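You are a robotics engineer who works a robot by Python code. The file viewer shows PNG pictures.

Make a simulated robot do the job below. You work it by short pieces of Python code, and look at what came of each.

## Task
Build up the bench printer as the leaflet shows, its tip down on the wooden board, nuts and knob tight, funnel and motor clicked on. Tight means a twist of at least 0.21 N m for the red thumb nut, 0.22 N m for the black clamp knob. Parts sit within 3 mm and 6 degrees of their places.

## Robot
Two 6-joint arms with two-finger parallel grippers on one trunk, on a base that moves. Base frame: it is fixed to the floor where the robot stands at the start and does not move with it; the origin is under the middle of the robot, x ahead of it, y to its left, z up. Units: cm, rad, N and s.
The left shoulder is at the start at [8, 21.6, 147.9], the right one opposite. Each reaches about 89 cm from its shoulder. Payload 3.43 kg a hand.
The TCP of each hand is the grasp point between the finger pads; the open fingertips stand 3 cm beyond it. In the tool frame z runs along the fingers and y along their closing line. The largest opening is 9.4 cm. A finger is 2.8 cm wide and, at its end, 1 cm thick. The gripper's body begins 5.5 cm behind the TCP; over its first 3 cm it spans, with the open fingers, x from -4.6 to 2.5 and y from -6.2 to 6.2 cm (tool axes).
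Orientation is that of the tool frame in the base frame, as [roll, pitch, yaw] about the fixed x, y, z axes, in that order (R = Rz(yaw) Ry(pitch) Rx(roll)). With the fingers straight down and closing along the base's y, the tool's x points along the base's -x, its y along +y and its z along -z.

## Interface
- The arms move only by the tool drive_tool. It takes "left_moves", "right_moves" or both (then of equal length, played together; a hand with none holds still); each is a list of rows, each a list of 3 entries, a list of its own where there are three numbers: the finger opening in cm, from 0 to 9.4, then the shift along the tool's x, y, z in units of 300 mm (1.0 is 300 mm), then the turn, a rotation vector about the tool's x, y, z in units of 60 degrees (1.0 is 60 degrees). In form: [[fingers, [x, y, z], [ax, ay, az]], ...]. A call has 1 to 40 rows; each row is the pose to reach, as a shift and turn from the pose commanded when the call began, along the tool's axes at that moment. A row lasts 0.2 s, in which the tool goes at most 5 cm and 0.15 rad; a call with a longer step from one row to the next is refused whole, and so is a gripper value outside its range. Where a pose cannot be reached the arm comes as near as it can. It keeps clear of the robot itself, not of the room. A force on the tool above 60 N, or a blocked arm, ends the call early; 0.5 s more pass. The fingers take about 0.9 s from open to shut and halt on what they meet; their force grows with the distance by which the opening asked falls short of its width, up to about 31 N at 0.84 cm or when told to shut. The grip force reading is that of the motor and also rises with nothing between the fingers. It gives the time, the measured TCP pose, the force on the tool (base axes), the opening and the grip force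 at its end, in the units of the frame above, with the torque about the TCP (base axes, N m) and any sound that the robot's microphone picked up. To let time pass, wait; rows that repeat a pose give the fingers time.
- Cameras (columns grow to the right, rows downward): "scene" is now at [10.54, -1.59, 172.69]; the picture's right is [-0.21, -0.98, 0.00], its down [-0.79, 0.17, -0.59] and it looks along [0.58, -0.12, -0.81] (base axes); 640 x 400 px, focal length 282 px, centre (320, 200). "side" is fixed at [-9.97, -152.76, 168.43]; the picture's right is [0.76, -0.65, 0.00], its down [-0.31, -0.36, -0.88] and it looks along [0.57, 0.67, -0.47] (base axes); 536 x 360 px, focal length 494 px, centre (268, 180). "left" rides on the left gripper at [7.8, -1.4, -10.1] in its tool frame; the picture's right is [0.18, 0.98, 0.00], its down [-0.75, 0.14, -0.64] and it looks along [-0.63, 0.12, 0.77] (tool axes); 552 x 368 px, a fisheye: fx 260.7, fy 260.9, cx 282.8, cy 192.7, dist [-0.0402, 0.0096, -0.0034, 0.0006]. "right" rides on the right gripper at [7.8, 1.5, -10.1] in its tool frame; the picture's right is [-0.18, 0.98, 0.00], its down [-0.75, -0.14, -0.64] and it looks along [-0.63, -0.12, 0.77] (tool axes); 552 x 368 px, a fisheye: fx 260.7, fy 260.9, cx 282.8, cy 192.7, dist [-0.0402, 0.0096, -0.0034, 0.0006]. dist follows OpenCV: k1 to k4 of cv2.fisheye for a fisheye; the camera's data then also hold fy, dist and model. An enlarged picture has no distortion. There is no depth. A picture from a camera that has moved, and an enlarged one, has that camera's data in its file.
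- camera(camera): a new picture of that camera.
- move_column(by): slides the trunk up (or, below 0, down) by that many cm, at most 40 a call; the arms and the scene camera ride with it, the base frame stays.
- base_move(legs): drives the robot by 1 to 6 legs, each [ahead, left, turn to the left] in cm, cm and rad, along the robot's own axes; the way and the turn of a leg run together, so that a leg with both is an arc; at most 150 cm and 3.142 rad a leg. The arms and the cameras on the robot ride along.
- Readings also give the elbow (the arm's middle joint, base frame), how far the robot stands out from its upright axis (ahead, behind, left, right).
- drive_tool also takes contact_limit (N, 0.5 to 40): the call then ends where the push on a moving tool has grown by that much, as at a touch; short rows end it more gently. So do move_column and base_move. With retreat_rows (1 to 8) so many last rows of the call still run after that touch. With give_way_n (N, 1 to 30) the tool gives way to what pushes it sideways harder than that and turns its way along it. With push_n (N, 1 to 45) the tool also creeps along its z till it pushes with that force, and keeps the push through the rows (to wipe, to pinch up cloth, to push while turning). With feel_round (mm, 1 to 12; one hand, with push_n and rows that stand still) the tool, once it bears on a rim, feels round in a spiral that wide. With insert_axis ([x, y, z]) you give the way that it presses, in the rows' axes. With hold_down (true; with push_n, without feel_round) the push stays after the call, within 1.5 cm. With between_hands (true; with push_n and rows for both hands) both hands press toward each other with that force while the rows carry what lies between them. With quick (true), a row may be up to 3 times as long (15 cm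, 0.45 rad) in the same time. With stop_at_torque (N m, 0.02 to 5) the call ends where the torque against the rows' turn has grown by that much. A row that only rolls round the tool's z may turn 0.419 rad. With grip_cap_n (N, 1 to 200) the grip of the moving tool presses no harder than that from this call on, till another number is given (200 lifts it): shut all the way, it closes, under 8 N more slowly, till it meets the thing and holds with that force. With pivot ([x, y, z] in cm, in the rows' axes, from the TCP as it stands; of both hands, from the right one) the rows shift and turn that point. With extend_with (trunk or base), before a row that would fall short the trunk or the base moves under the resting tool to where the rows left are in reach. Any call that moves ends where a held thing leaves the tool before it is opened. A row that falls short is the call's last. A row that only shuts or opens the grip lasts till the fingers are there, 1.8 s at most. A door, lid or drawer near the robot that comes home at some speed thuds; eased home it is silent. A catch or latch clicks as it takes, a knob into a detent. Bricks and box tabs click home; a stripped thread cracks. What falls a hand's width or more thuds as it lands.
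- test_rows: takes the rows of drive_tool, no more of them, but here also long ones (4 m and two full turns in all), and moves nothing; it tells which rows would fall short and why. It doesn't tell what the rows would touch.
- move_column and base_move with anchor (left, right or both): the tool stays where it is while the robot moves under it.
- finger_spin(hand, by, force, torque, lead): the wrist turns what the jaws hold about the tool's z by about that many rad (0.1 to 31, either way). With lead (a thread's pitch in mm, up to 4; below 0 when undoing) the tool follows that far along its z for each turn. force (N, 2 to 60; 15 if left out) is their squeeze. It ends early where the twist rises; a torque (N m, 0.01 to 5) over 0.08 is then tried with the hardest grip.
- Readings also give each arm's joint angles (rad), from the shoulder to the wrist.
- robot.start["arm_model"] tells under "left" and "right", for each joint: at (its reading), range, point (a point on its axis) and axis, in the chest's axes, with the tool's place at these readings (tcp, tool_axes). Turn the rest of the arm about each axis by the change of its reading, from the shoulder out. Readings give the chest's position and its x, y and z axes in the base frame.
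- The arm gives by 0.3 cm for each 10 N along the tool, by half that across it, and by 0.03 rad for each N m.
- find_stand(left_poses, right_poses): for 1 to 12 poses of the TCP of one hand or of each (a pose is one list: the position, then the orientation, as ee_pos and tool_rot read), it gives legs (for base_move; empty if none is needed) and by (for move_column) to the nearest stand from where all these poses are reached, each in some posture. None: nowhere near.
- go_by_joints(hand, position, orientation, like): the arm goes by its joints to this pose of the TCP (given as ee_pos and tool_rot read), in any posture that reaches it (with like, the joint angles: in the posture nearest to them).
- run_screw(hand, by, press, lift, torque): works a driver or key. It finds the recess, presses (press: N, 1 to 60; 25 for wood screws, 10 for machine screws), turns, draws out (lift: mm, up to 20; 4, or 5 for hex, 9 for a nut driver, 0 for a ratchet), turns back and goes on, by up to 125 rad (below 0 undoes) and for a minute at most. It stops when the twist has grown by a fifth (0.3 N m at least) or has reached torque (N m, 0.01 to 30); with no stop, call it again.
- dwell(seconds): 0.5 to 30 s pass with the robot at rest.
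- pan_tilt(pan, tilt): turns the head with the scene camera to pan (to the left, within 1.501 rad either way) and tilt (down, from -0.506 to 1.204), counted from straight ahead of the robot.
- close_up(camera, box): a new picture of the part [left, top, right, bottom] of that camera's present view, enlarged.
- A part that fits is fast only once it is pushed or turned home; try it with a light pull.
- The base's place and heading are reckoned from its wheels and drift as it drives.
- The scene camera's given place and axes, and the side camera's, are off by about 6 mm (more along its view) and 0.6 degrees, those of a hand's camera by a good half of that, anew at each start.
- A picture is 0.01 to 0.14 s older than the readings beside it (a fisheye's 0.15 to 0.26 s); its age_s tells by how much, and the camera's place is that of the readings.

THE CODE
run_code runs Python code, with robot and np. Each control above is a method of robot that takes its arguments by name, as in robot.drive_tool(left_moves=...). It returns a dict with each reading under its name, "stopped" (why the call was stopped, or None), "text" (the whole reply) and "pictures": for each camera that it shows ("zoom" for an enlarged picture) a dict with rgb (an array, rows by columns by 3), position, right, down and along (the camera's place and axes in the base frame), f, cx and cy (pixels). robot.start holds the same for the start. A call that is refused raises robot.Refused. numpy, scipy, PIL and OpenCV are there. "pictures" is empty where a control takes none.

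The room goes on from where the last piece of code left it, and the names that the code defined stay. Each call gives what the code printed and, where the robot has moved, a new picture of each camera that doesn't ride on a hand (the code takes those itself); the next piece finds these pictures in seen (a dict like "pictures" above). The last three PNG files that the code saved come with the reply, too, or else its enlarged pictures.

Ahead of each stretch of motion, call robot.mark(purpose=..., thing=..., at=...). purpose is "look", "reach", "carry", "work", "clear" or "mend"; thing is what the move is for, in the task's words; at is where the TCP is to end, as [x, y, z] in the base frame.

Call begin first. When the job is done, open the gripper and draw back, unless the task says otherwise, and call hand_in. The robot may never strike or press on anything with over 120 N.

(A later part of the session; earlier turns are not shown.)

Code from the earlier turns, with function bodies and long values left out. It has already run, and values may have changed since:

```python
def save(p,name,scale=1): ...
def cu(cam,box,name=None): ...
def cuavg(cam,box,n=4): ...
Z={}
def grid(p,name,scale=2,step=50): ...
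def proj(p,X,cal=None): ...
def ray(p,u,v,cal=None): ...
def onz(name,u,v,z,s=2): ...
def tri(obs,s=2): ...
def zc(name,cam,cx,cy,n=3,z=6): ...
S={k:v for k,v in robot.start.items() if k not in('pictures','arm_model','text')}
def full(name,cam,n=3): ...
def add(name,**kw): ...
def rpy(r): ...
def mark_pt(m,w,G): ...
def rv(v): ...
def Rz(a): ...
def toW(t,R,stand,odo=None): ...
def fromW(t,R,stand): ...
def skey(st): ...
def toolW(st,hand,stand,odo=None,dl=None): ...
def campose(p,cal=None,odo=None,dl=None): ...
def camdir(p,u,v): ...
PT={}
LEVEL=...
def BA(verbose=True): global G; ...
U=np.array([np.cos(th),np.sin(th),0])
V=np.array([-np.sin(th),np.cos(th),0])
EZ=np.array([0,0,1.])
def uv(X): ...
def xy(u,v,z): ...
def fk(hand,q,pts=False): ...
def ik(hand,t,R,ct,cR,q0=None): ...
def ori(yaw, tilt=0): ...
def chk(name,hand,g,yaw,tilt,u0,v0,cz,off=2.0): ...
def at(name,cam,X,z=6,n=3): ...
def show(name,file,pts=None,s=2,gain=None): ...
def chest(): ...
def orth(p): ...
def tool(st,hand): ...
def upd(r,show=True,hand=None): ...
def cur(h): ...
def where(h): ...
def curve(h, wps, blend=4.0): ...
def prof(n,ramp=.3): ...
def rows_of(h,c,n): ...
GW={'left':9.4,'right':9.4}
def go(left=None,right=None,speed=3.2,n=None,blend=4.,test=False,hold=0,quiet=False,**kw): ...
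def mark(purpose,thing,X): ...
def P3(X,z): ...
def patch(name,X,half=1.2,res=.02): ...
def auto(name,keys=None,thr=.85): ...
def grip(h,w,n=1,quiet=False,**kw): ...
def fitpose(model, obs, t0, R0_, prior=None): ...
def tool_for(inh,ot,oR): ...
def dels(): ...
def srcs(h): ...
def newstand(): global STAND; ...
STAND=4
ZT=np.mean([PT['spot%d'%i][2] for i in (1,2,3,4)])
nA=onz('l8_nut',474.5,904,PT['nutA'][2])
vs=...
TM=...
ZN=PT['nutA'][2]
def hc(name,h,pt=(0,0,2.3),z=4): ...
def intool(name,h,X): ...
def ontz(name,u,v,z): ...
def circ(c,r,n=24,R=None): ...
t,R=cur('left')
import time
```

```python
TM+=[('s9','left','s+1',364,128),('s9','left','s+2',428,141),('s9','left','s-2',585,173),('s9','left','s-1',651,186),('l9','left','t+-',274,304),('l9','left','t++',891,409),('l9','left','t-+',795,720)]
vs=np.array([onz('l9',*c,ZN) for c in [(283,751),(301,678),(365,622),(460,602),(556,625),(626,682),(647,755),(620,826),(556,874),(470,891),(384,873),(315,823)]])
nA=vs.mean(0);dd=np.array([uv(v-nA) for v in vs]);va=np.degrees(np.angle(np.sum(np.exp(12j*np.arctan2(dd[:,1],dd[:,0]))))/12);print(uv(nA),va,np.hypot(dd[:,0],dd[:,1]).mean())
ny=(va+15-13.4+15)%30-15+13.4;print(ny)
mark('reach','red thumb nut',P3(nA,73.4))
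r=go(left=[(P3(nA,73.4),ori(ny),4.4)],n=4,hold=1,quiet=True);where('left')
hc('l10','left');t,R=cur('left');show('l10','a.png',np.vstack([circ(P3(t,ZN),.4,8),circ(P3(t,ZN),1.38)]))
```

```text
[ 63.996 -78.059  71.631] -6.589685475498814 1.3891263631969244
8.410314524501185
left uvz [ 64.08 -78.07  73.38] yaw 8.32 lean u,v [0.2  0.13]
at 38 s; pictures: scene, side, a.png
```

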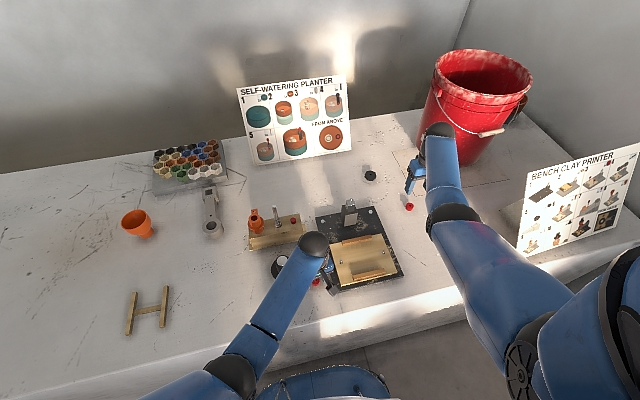

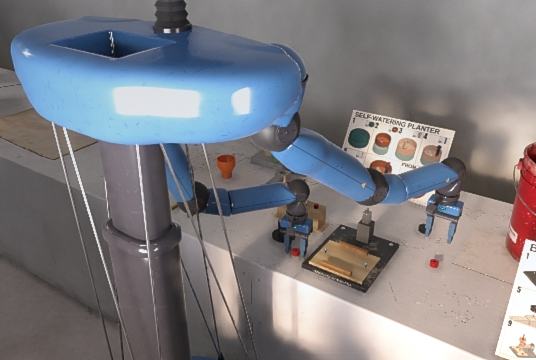

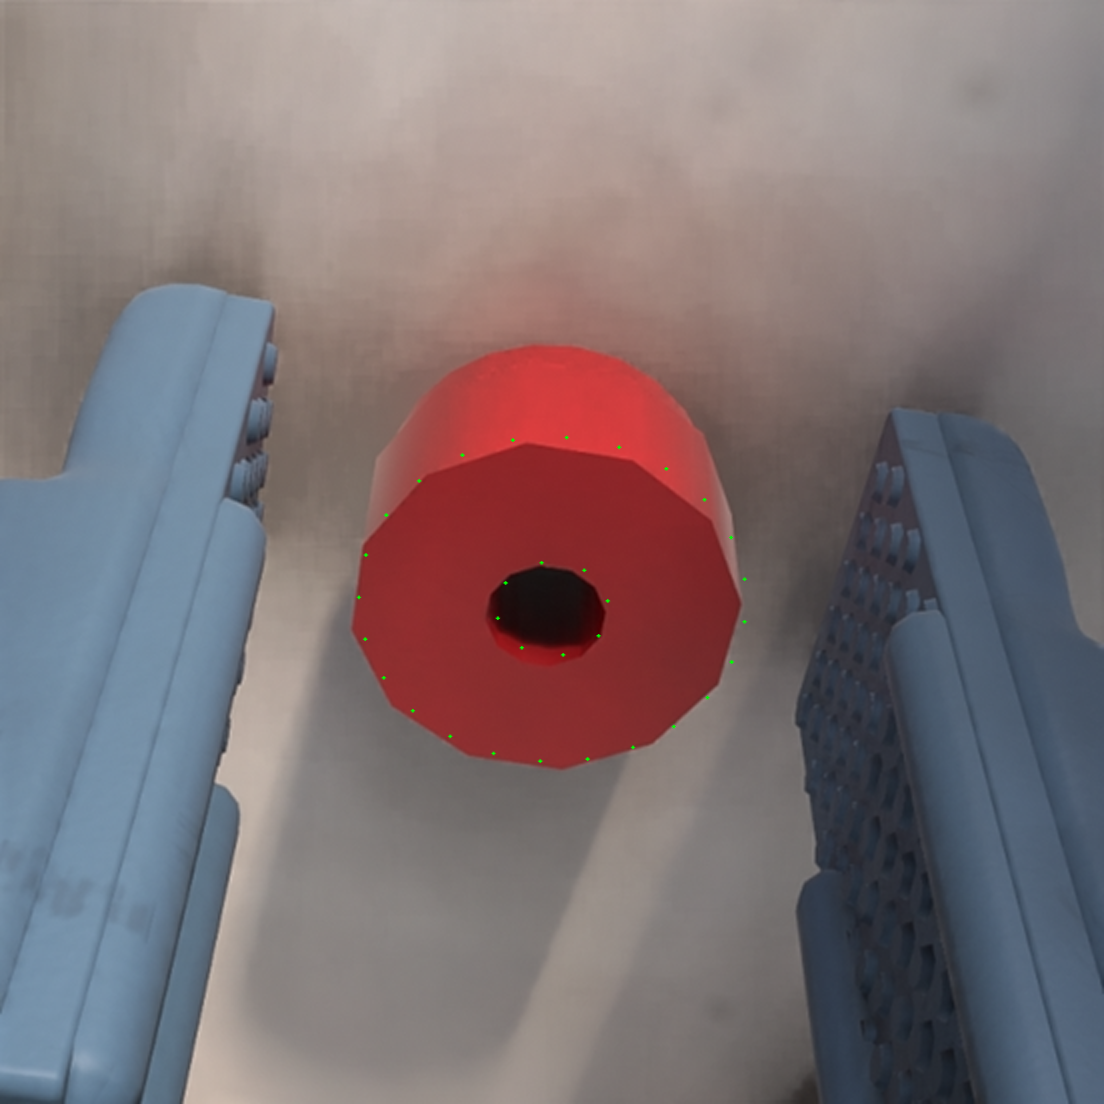

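```python
r=grip('left',0,quiet=True);print(r['left_gripper_width'],r['left_finger_force'],r['left_contact_force']);where('left')
t,R=cur('left');SL=PT['studL_top'];mark('carry','red thumb nut',P3(SL,77.2))
r=go(left=[(P3(t,79.2),R,0),(P3(SL,79.4),ori(ny),0),(P3(SL,77.9),ori(ny),0)],blend=2.5,n=13,hold=1)
newstand()
at('h11_base','scene',xy(76,-94,73),z=5);auto('h11_base',thr=.9)
hc('l11','left',(1.5,0,4),z=2.5);auto('l11',thr=.9);t,R=cur('left');show('l11','a.png',np.vstack([circ(t+R@[0,0,1.75],.4,8),circ(P3(SL,72.35),.4,12)]))
at('s11','side',SL,z=6);show('s11','b.png',[t+R@[0,0,1.75]])
```

```text
2.57 30.5 [0.3, -0.5, -0.4]
left uvz [ 64.05 -78.09  73.41] yaw 8.31 lean u,v [0.13 0.14]
clock: 42.1
left_contact_force: [0.1, 0.0, -0.6]
left_ft_torque: [-0.04, 0.02, -0.01]
left_gripper_width: 2.57
left_finger_force: 30.5
left_joint angles: [-0.768, 0.525, 0.0, 1.072, 0.002, -1.593, 0.939]
left joints allow a turn about the tool's z of: [3.84, -1.92]
chest position: [40.17, -62.84, 130.92]
chest axes: [[0.9682, 0.2503, -0.0002], [-0.2503, 0.9682, 0.0002], [0.0003, -0.0001, 1.0]]
stops so far: 1
left uvz [ 67.31 -87.02  77.9 ] yaw 8.33 lean u,v [ 0.03 -0.18]
h11_base 1 marks, mean shift u,v [-0.014  0.011]
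l11 1 marks, mean shift u,v [0.074 0.004]
at 42 s; pictures: scene, side, a.png, b.png
```

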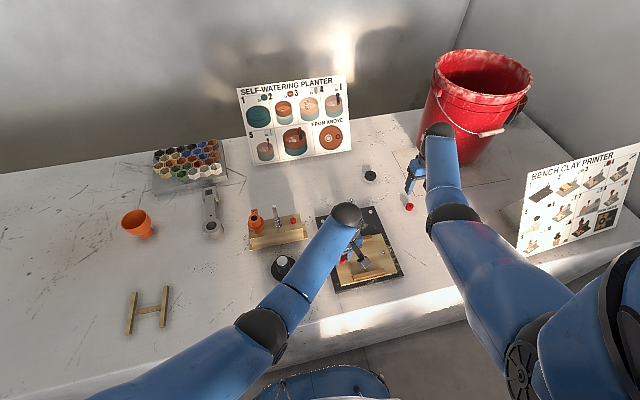

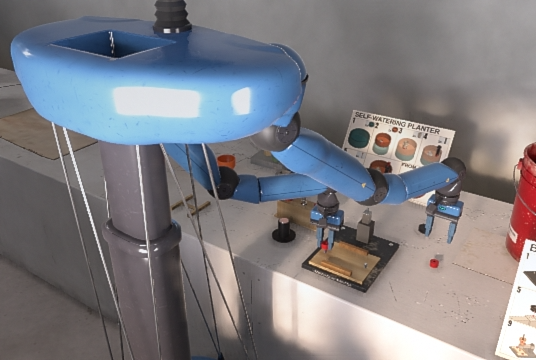

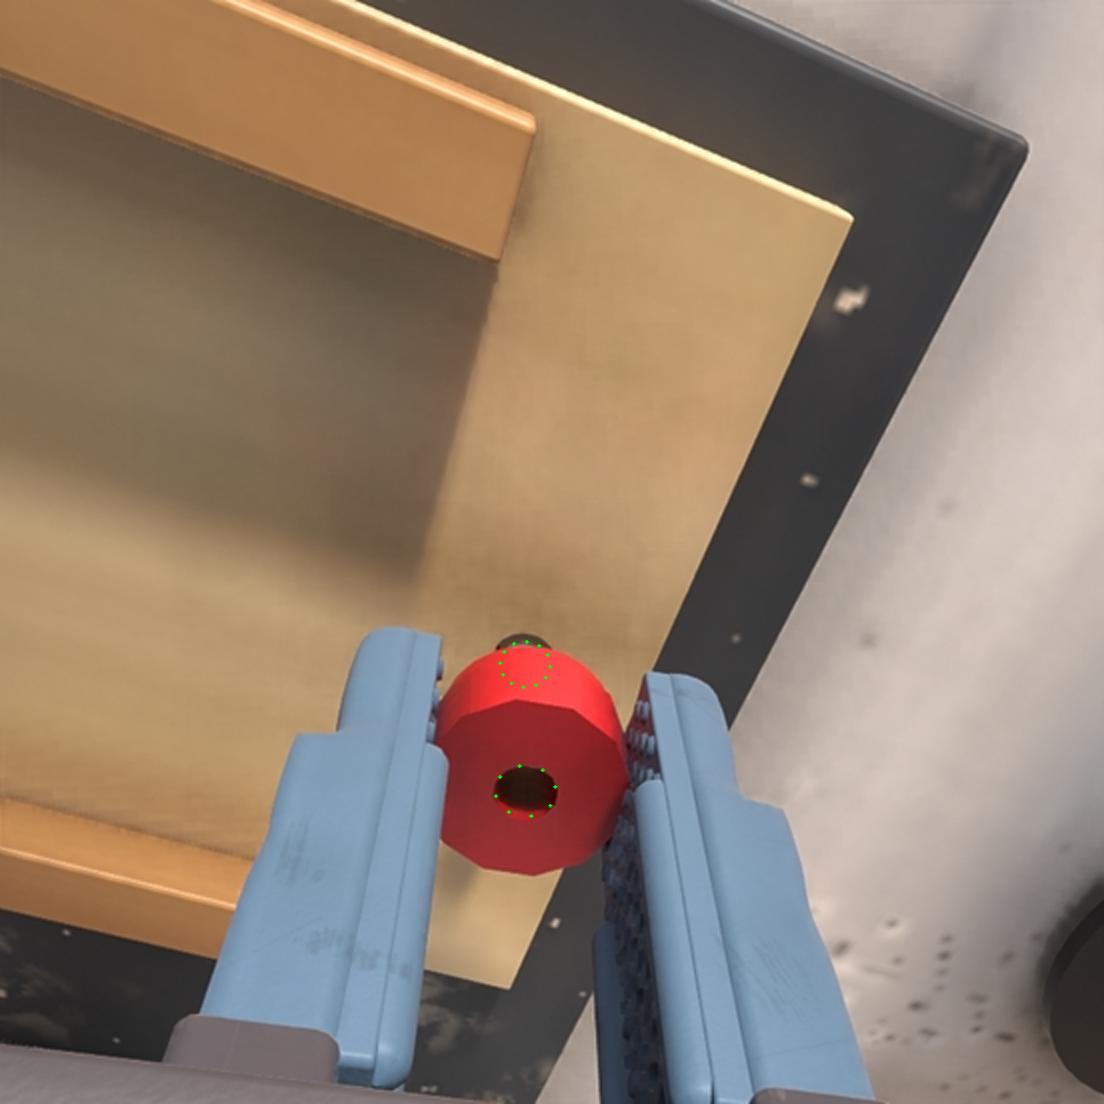

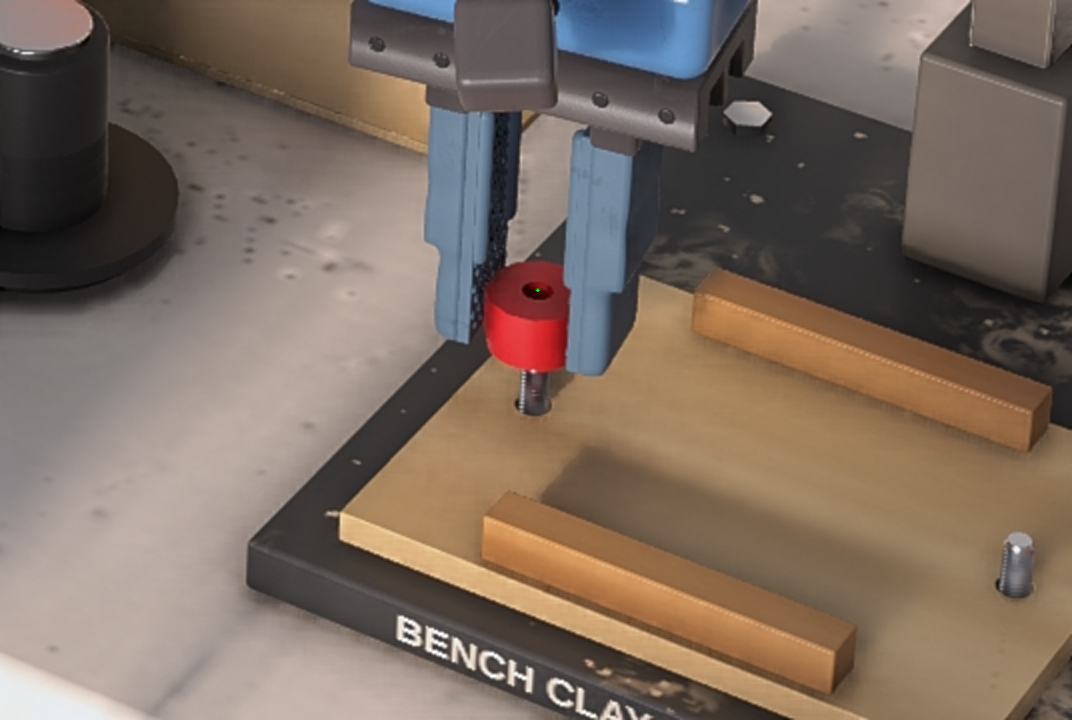

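```python
add('s8_board',B_FL=(105,424),B_BL=(352,168),B_BR=(958,387),B_FR=(738,670));add('h8_base',B_BL=(395,508),B_BR=(914,396),B_FR=(1076,781));add('l11',B_FL=(854,218),B_BL=(511,989))
LEVEL.append(['B_FL','B_BL','B_BR','B_FR'])
TM+=[('s11','left','s+1',377,44),('s11','left','s+2',441,60),('s11','left','s-2',600,99),('s11','left','s-1',667,116)]
auto('h11_base',thr=.8)
BA(False);dels()
def true(h): return toolW(S,h,STAND)
t,R=true('left');c=ontz('l11',526,792,1.75);print(c,uv(t+R@[c[0],c[1],3.43]-PT['studL_top']),PT['B_FL'][2])
at('h11','scene',SL+[0,0,2],z=6);show('h11','a.png',np.vstack([circ(t+R@c,1.39,12),circ(PT['studL_top'],.4,8)]))
```

```text
h11_base 1 marks, mean shift u,v [-0.014  0.011]
rms 0.5620004701834039 bad [('r_f', 't-+', np.float64(4.5)), ('s2_rg', 't++', np.float64(3.5)), ('l9', 't-+', np.float64(6.1))]
odo 1 [-0.556  0.474] -0.0078 [0.06  0.059 0.001]
odo 2 [-0.556  0.547] -0.0062 [0.061 0.06  0.001]
odo 3 [-0.457  0.521] -0.0072 [0.061 0.056 0.001]
odo 4 [-0.627  0.521] -0.0072 [0.067 0.066 0.001]
odo 5 [-0.677  0.598] -0.007 [0.063 0.068 0.002]
odo 6 [-0.641  0.516] -0.0074 [0.074 0.075 0.003]
(15.0, 'left') [-0.008 -0.003  0.023] [-0.192  0.121 -0.068]
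(15.0, 'scene') [0.007 0.003 0.003] [ 0.14  -0.281  0.151]
[0.002 0.006 1.75 ] [-0.182  0.012  0.706] 72.42513828117124
at 42 s; pictures: a.png
```

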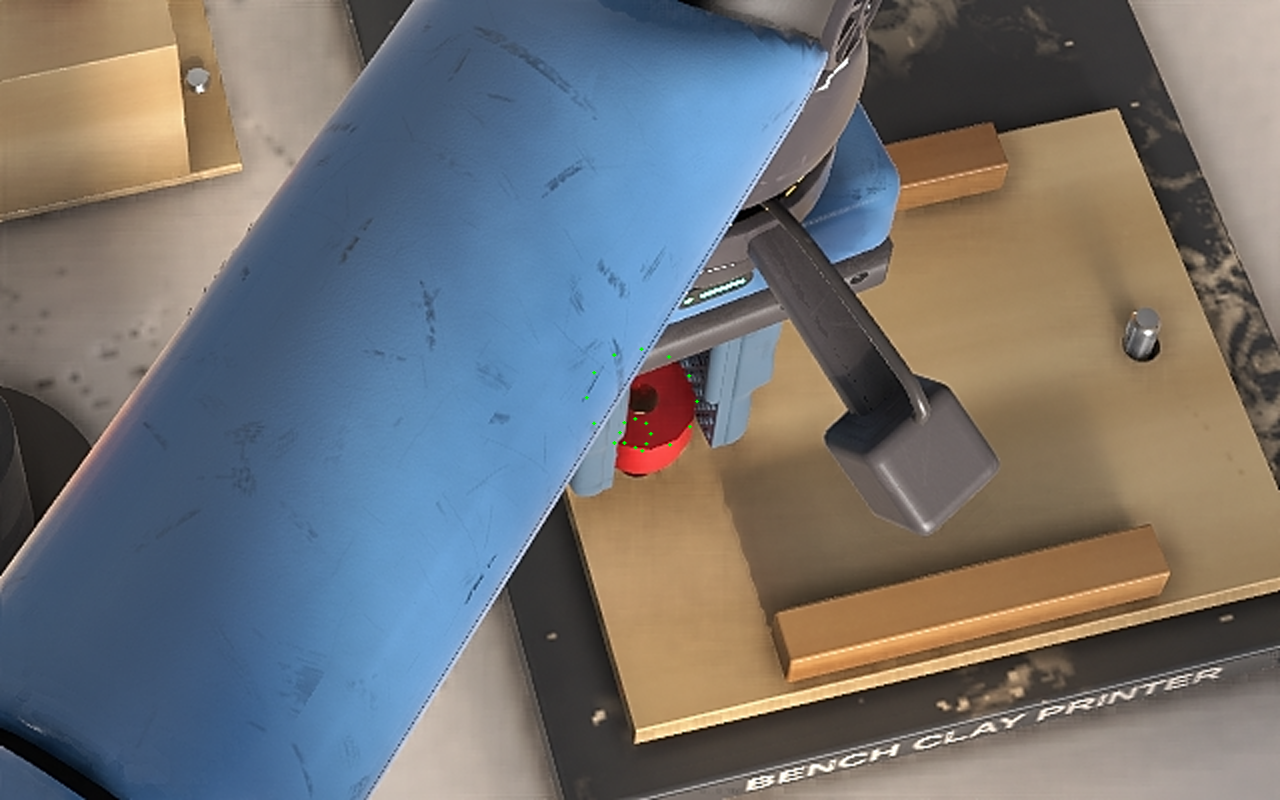

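```python
TM=[o for o in TM if not(o[2]=='t-+' and o[0] in('l9','r_f'))]
t,R=cur('left');R2=ori(ny);t2=t+R@[0,0,3.43]+xy(.18,-.01,0)-R2@[0,0,3.43]
r=go(left=[(t2-.2*EZ,R2,0),(t2-1.15*EZ,R2,0)],n=10,blend=.1,contact_limit=3)
at('s12','side',SL,z=6);t,R=cur('left');show('s12','b.png',[t+R@[0,0,1.75]])
hc('l12','left',(1.5,0,4),z=2.5);auto('l12',thr=.9);show('l12','a.png',np.vstack([circ(t+R@[0,0,1.75],.4,8),PT['B_FL'],PT['B_BL']]))
```

```text
clock: 44.2
left_contact_force: [-1.3, 0.5, -0.6]
left_ft_torque: [-0.01, -0.01, -0.01]
left_gripper_width: 2.57
left_finger_force: 30.9
left_joint angles: [-0.764, 0.534, 0.0, 1.031, 0.002, -1.564, 0.935]
left joints allow a turn about the tool's z of: [3.84, -1.92]
chest position: [40.16, -62.83, 130.92]
chest axes: [[0.9682, 0.2503, -0.0002], [-0.2503, 0.9682, 0.0001], [0.0002, 0.0, 1.0]]
stops so far: 1
stopped in row 8 (left hand): the force on the tool changed by as much as was asked; the commanded pose now lies on the row's line, as far along as the tool got
left uvz [ 67.47 -87.1   77.17] yaw 8.23 lean u,v [-0.01 -0.19]
l12 1 marks, mean shift u,v [ 0.001 -0.04 ]
at 44 s; pictures: scene, side, b.png, a.png
```

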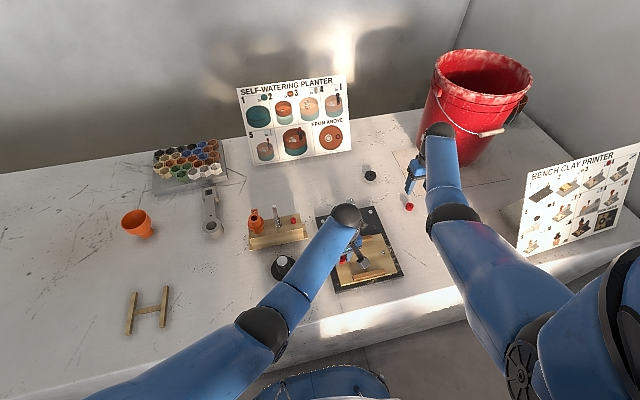

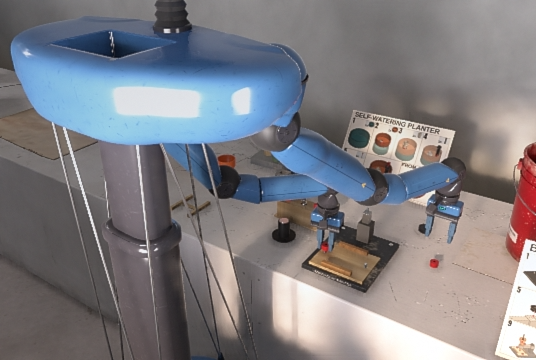

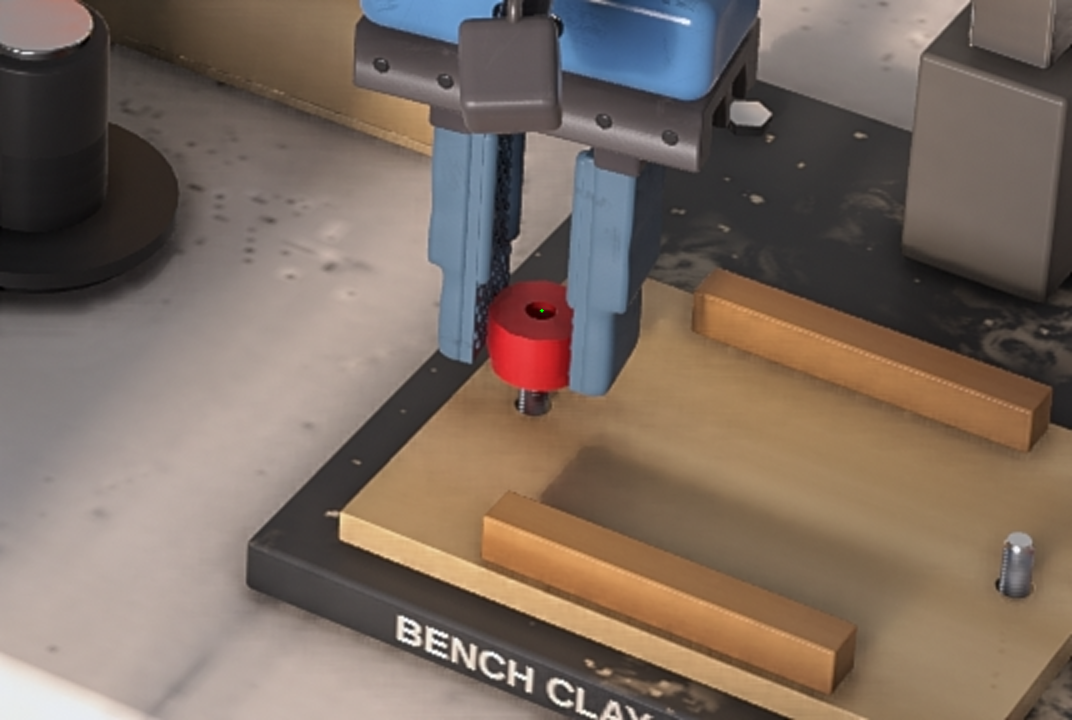

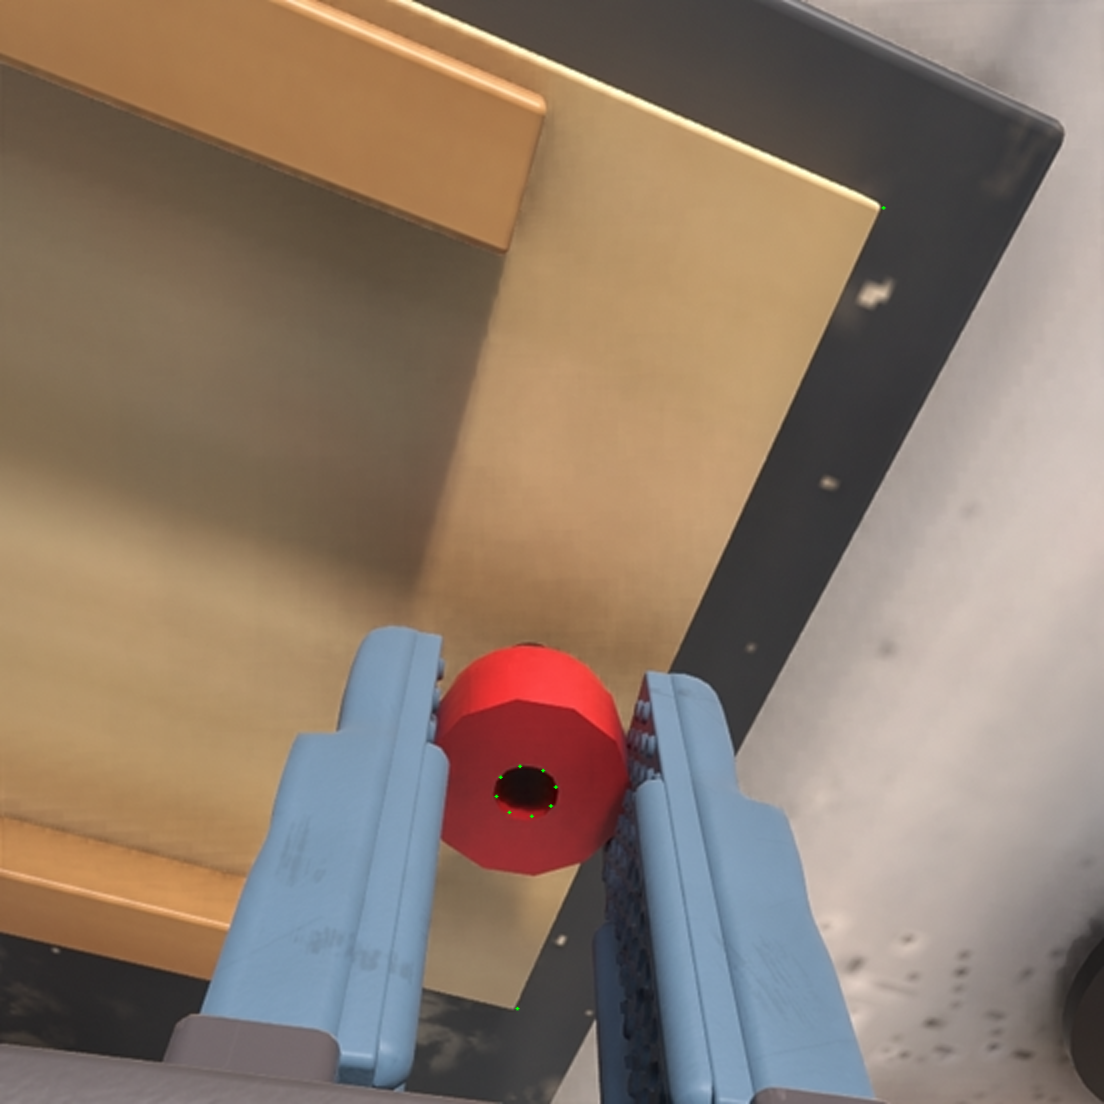

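```python
def turn(h,ang,w,lead=0.,step=.36,dz=0.,**kw):
    n=int(max(3,np.ceil(abs(ang)/step*1.17)));s=prof(n,.2)
    rows=[[w,[0,0,float((lead/10*a*ang/(2*np.pi)+dz*a)/30)],[0,0,float(a*ang/(np.pi/3))]] for a in s]
    r=robot.drive_tool(**{h+'_moves':rows},**kw);GW[h]=w;return r
def brief(r,h):
    upd(r,False,h);print('t',r['clock'],'F',uv(r[h+'_contact_force']).round(1),'T',uv(r[h+'_ft_torque']).round(2),'w',r[h+'_gripper_width'],r[h+'_finger_force'],'q7',r[h+'_joint angles'][6],'chest',r['chest position'][2]);where(h)
    for l in r['text'].split('\n'):
        if not l.startswith(('clock','left_','right_','left joints','right joints','trunk travel','robot x','stands out','chest','head pan','stops so far')): print('  >',l)
    return r
mark('work','red thumb nut',P3(SL,75.9))
r=brief(turn('left',3.7,0,lead=1.25,push_n=4,stop_at_torque=.15),'left')
at('s13','side',SL,z=6);t,R=cur('left');show('s13','b.png',[t+R@[0,0,1.75]])
hc('l13','left',(1.5,0,4),z=2.5);show('l13','a.png',np.vstack([circ(t+R@[0,0,1.75],.4,8),PT['B_FL'],PT['B_BL']]))
```

```text
t 47.3 F [-3.3  5.6  4. ] T [-0.01  0.    0.03] w 2.53 30.8 q7 -2.765 chest 130.85
left uvz [ 67.28 -86.99  76.42] yaw 155.97 lean u,v [0.09 0.11]
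at 47 s; pictures: scene, side, b.png, a.png
```

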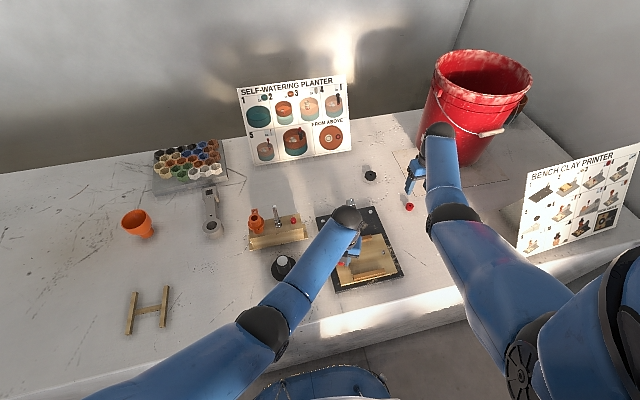

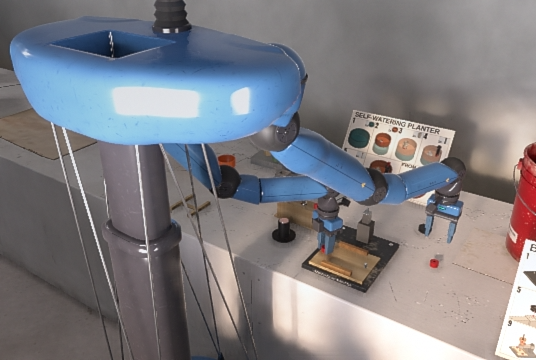

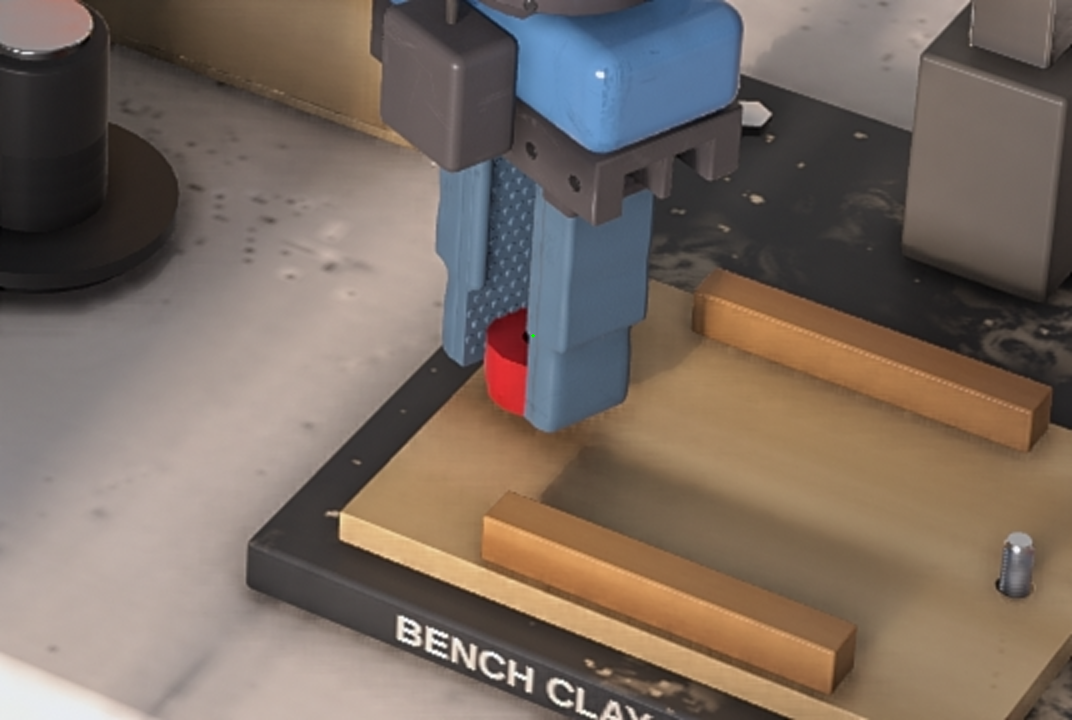

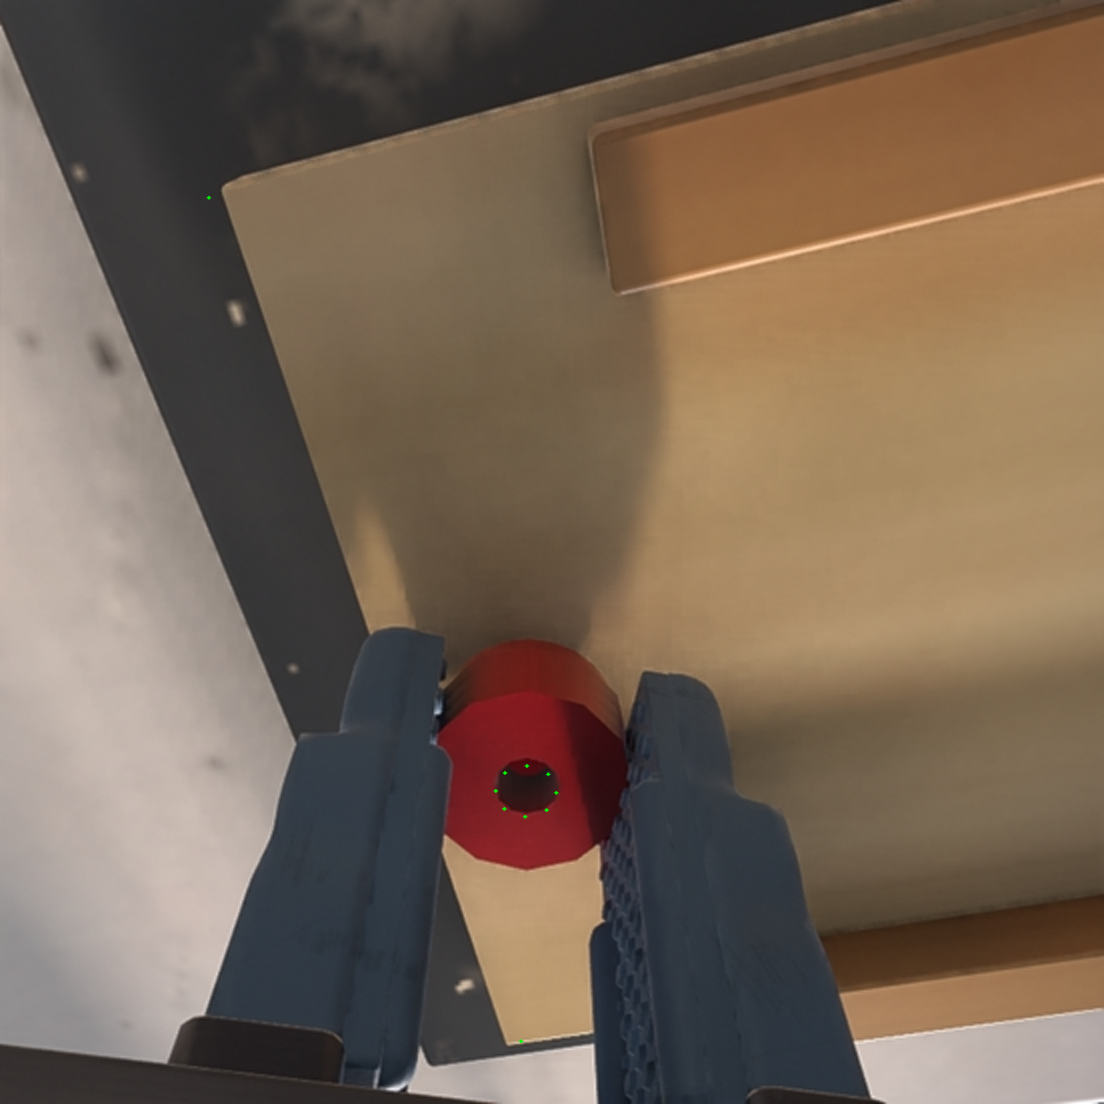

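```python
def nudge(h,d,n=2,w=None,hold=1,**kw):
    t,R=cur(h);s=R.T@xy(*d)/30;w=GW[h] if w is None else w
    rows=[[w,(s*a).tolist(),[0,0,0]] for a in prof(n)];GW[h]=w
    return robot.drive_tool(**{h+'_moves':rows+[rows[-1]]*hold},**kw)
r=brief(nudge('left',(-.05,.09,.05),n=1,hold=0),'left')
r=brief(robot.finger_spin(hand='left',by=31,force=15,torque=.32,lead=1.25),'left')
at('s14','side',SL,z=6);t,R=cur('left');show('s14','b.png',[t+R@[0,0,1.75]])
hc('l14','left',(1.5,0,4),z=2.5);show('l14','a.png',np.vstack([circ(t+R@[0,0,1.75],.4,8),PT['B_FL'],PT['B_BL']]))
```

```text
t 47.8 F [-1.1  3.3  3.2] T [0.1  0.01 0.  ] w 2.53 30.5 q7 -2.766 chest 130.85
left uvz [ 67.29 -86.99  76.41] yaw 155.89 lean u,v [0.2  0.16]
t 118.2 F [-0.7 -0.2  0.9] T [ 0.02 -0.01 -0.01] w 4.0 0.1 q7 0.518 chest 130.9
left uvz [ 67.45 -87.13  76.01] yaw -15.88 lean u,v [-0.16  0.15]
  > fingers rolled: 22.899
  > strokes: 11
  > stopped: the twist at the wrist rose to the torque asked for
at 118 s; pictures: scene, side, b.png, a.png
```

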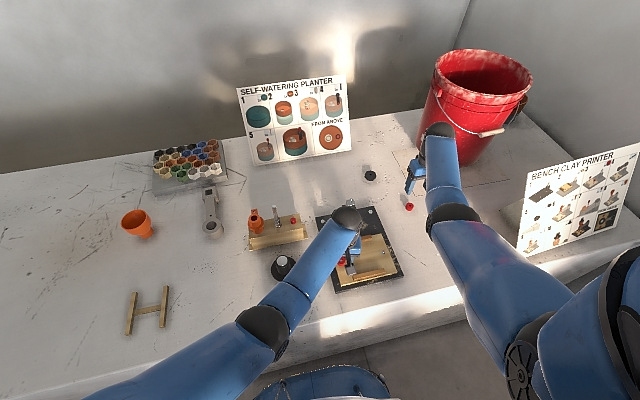

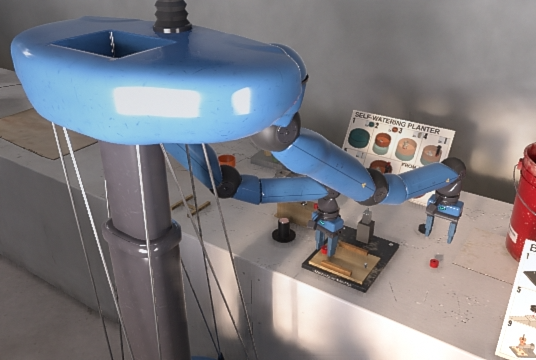

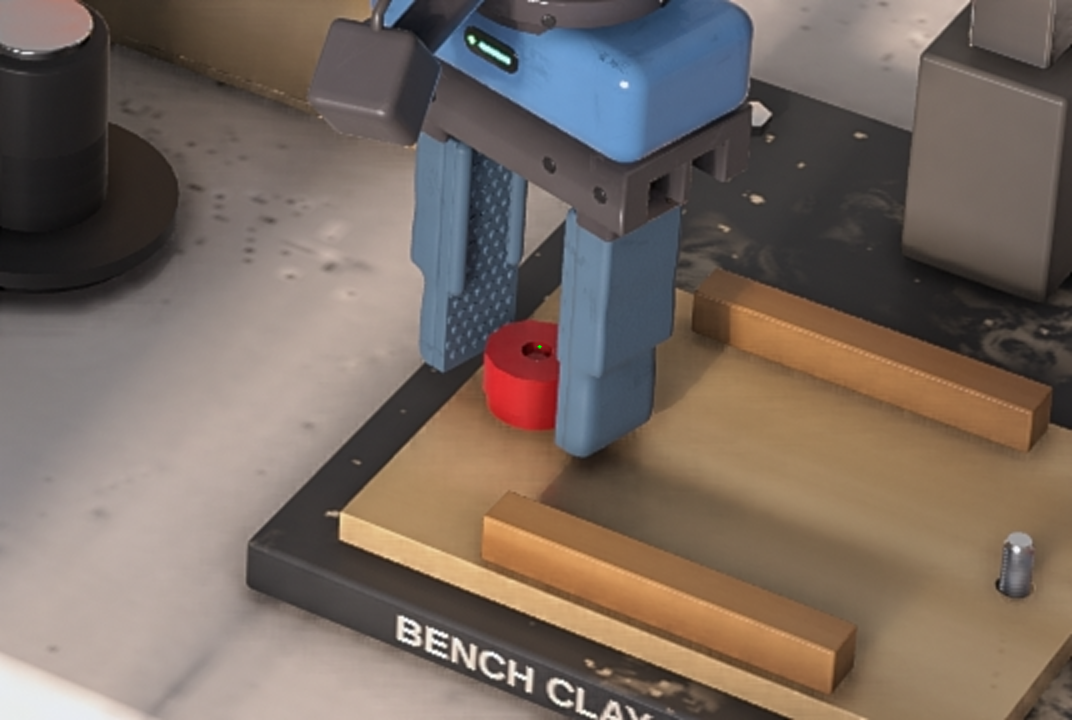

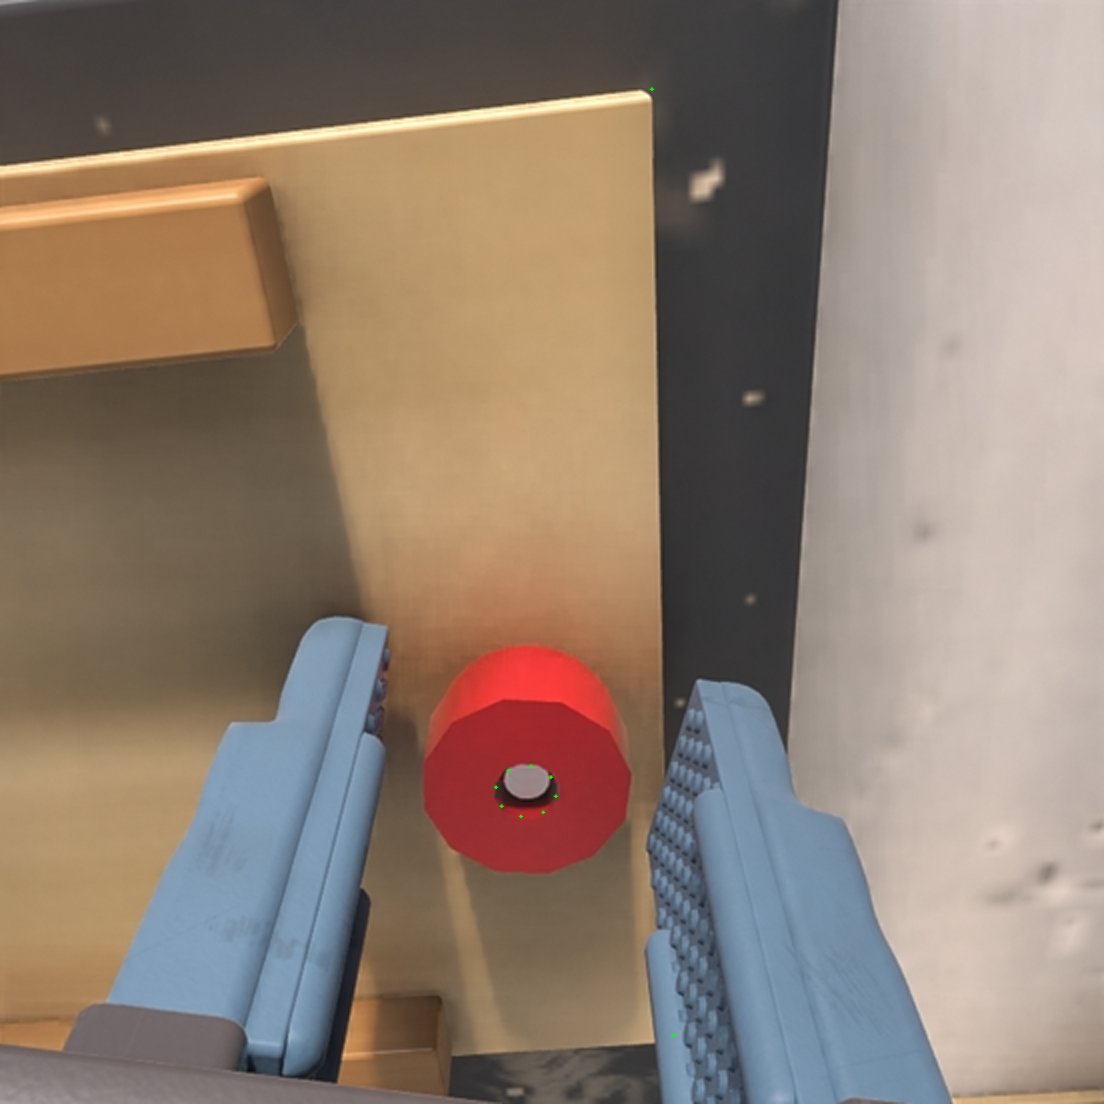

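```python
GW['left']=4.0
X,e=tri([('s14',536,351),('l14',527,791)]);print('nut top',uv(X),e)
sq=np.mean([PT['armsq_'+k] for k in('FL','FR','BL','BR')],0);ad=sq-PT['armring'];print(uv(sq),uv(PT['armring']),uv(PT['armpin']),np.linalg.norm(ad));ad[2]=0;ad/=np.linalg.norm(ad);ayaw=np.degrees(np.arctan2(ad@V,ad@U));print(ayaw)
def tcp(g,R,off=2.): return np.asarray(g)-R[:,2]*off
Ra=ori(ayaw,25);ga=P3(sq-4.9*ad,72.0)
t,R=cur('left')
W=[(P3(t,82),R,4.5),(xy(71,-77,94.5),ori(-6,13),5.5),(tcp(P3(ga,93.5),Ra),Ra,6.)]
go(left=W,test=True,speed=4,blend=[3,8])
at('h14_arm','scene',(sq+PT['armring'])/2,z=6);show('h14_arm','a.png',[PT[k] for k in PT if k.startswith('arm')])
at('r14_nut','right',PT['nutB'],z=3);show('r14_nut','b.png',[PT['nutB'],PT['mat']])
```

```text
nut top [ 67.449 -87.077  74.142] 0.06465230258901544
[104.771 -47.163  73.831] [ 89.737 -48.023  73.915] [ 94.044 -47.764  73.796] 15.059183133744797
3.2734968614579762
left 20 rows; ik err 0.0 margin 0.05 elbow z 99.0 q [ 0.04  0.81  0.    1.03 -0.02 -1.41  0.04]
every row is in reach
at 118 s; pictures: scene, side, a.png, b.png
```

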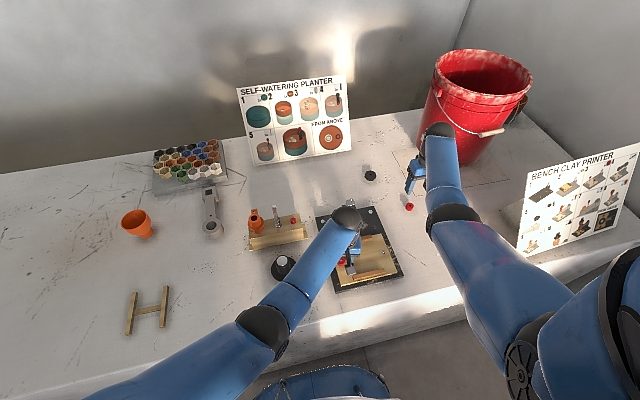

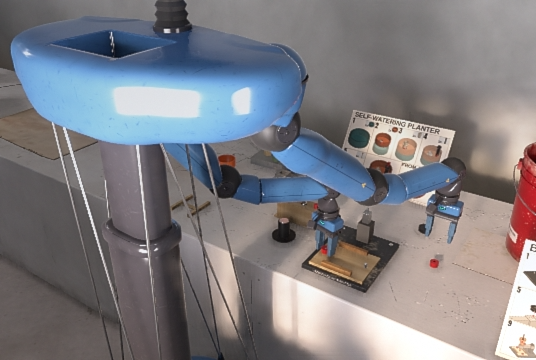

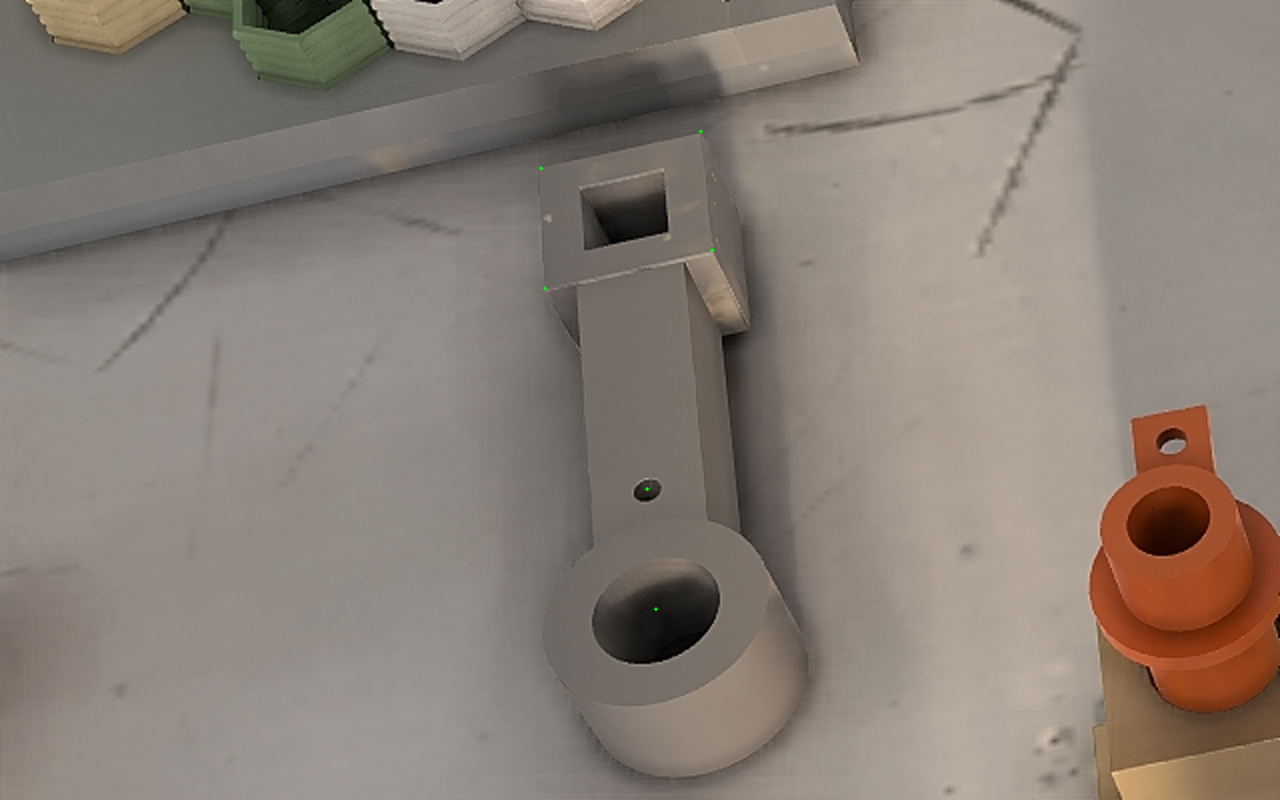

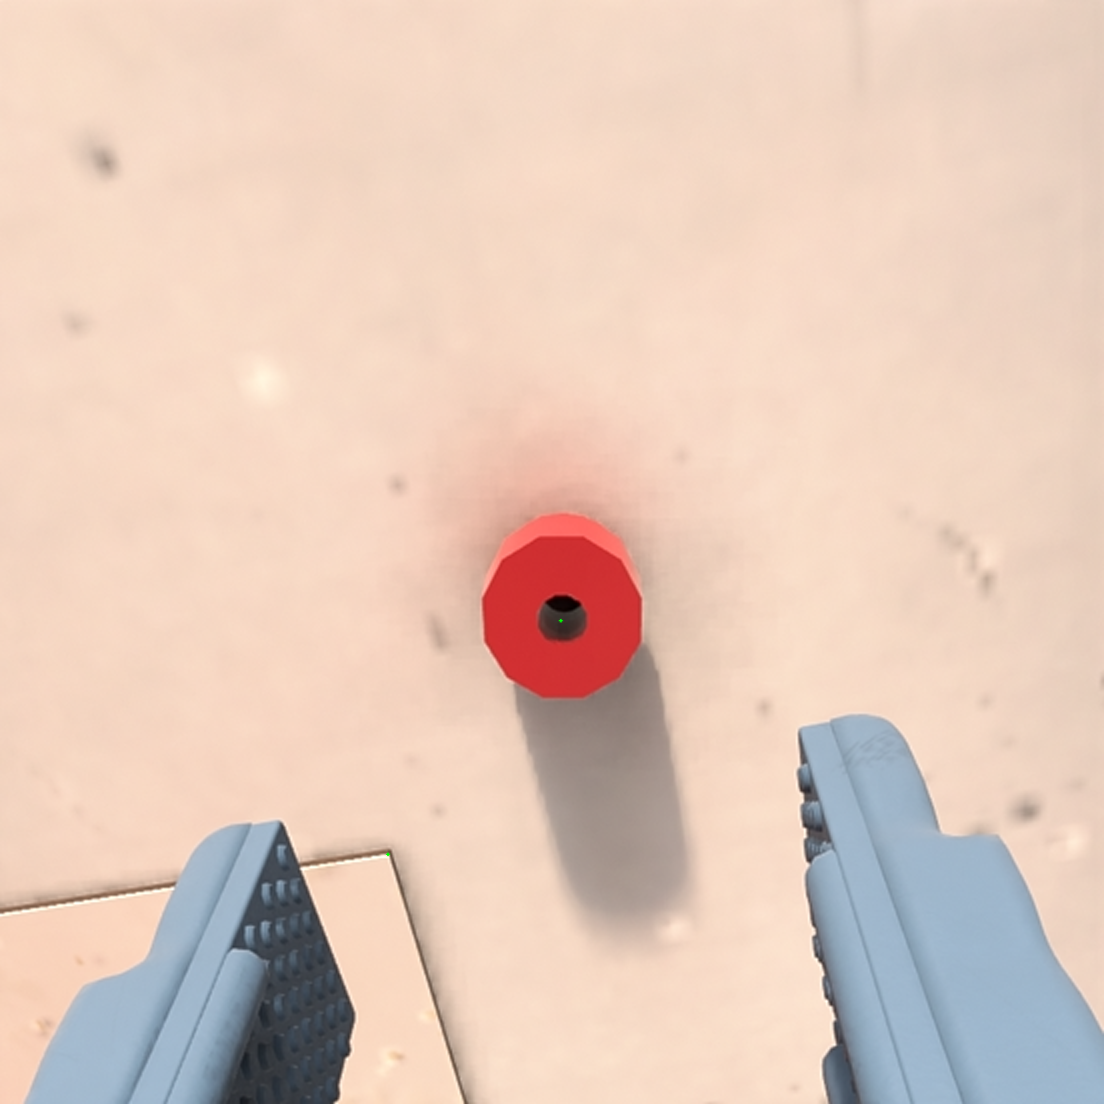

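```python
add('h14_arm',armring=(656,610.5),armpin=(647.5,490),armsq_BL=(539,168),armsq_BR=(702,132),armsq_FR=(713,251),armsq_FL=(545,290),barrel=(1168,520.5),tabhole=(1171,441),ah_BL=(581,188),ah_BR=(664,169),ah_FR=(669,230),ah_FL=(584,250))
add('h_arm',ah_BL=(732,200),ah_BR=(786,177),ah_FR=(817,215),ah_FL=(762,238))
add('s_fun',ah_BL=(923,296),ah_BR=(986,313),ah_FR=(949,342),ah_FL=(885,325))
add('r14_nut',nutB=(562,619),mat=(389,854))
vs=np.array([onz('r14_nut',*c,ZN) for c in [(483,597),(500,562),(540,536),(584,536),(622,560),(641,595),(641,638),(620,678),(584,698),(541,698),(506,679),(484,640)]])
nB=vs.mean(0);dd=np.array([uv(v-nB) for v in vs]);va=np.degrees(np.angle(np.sum(np.exp(12j*np.arctan2(dd[:,1],dd[:,0]))))/12);nyB=(va+15-12+15)%30-15+12;print(uv(nB),va,nyB)
mark('clear','red thumb nut',W[-1][0])
r=brief(go(left=W,speed=4,blend=[3,8],quiet=True),'left')
mark('reach','red thumb nut',P3(nB,73.4))
r=upd(robot.move_column(by=-5.5),False);where('right');print(r['chest position'])
go(right=[(P3(nB,73.4),ori(nyB),4.6)],n=7,test=True)
newstand()
at('h15_base','scene',xy(76,-94,73),z=5);auto('h15_base',thr=.85);show('h15_base','a.png')
at('r15_nut','right',nB,z=3);show('r15_nut','b.png',[nB,PT['mat']])
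```

```text
[  83.215 -117.663   71.631] 4.3100228389199735 19.310022838919974
t 122.4 F [-0.1  0.1  0.5] T [-0.01  0.    0.02] w 5.88 0.1 q7 0.038 chest 130.9
left uvz [ 98.77 -47.43  95.2 ] yaw 3.39 lean u,v [24.89  1.32]
right uvz [  83.09 -117.55   78.27] yaw -0.1 lean u,v [-0.09  0.01]
[40.2, -62.82, 125.49]
right 7 rows; ik err 0.0 margin 0.43 elbow z 103.0 q [ 0.41  0.87  0.    0.46 -0.   -1.33 -0.78]
every row is in reach
h15_base 8 marks, mean shift u,v [-0.043 -0.027]
at 124 s; pictures: scene, side, a.png, b.png
```

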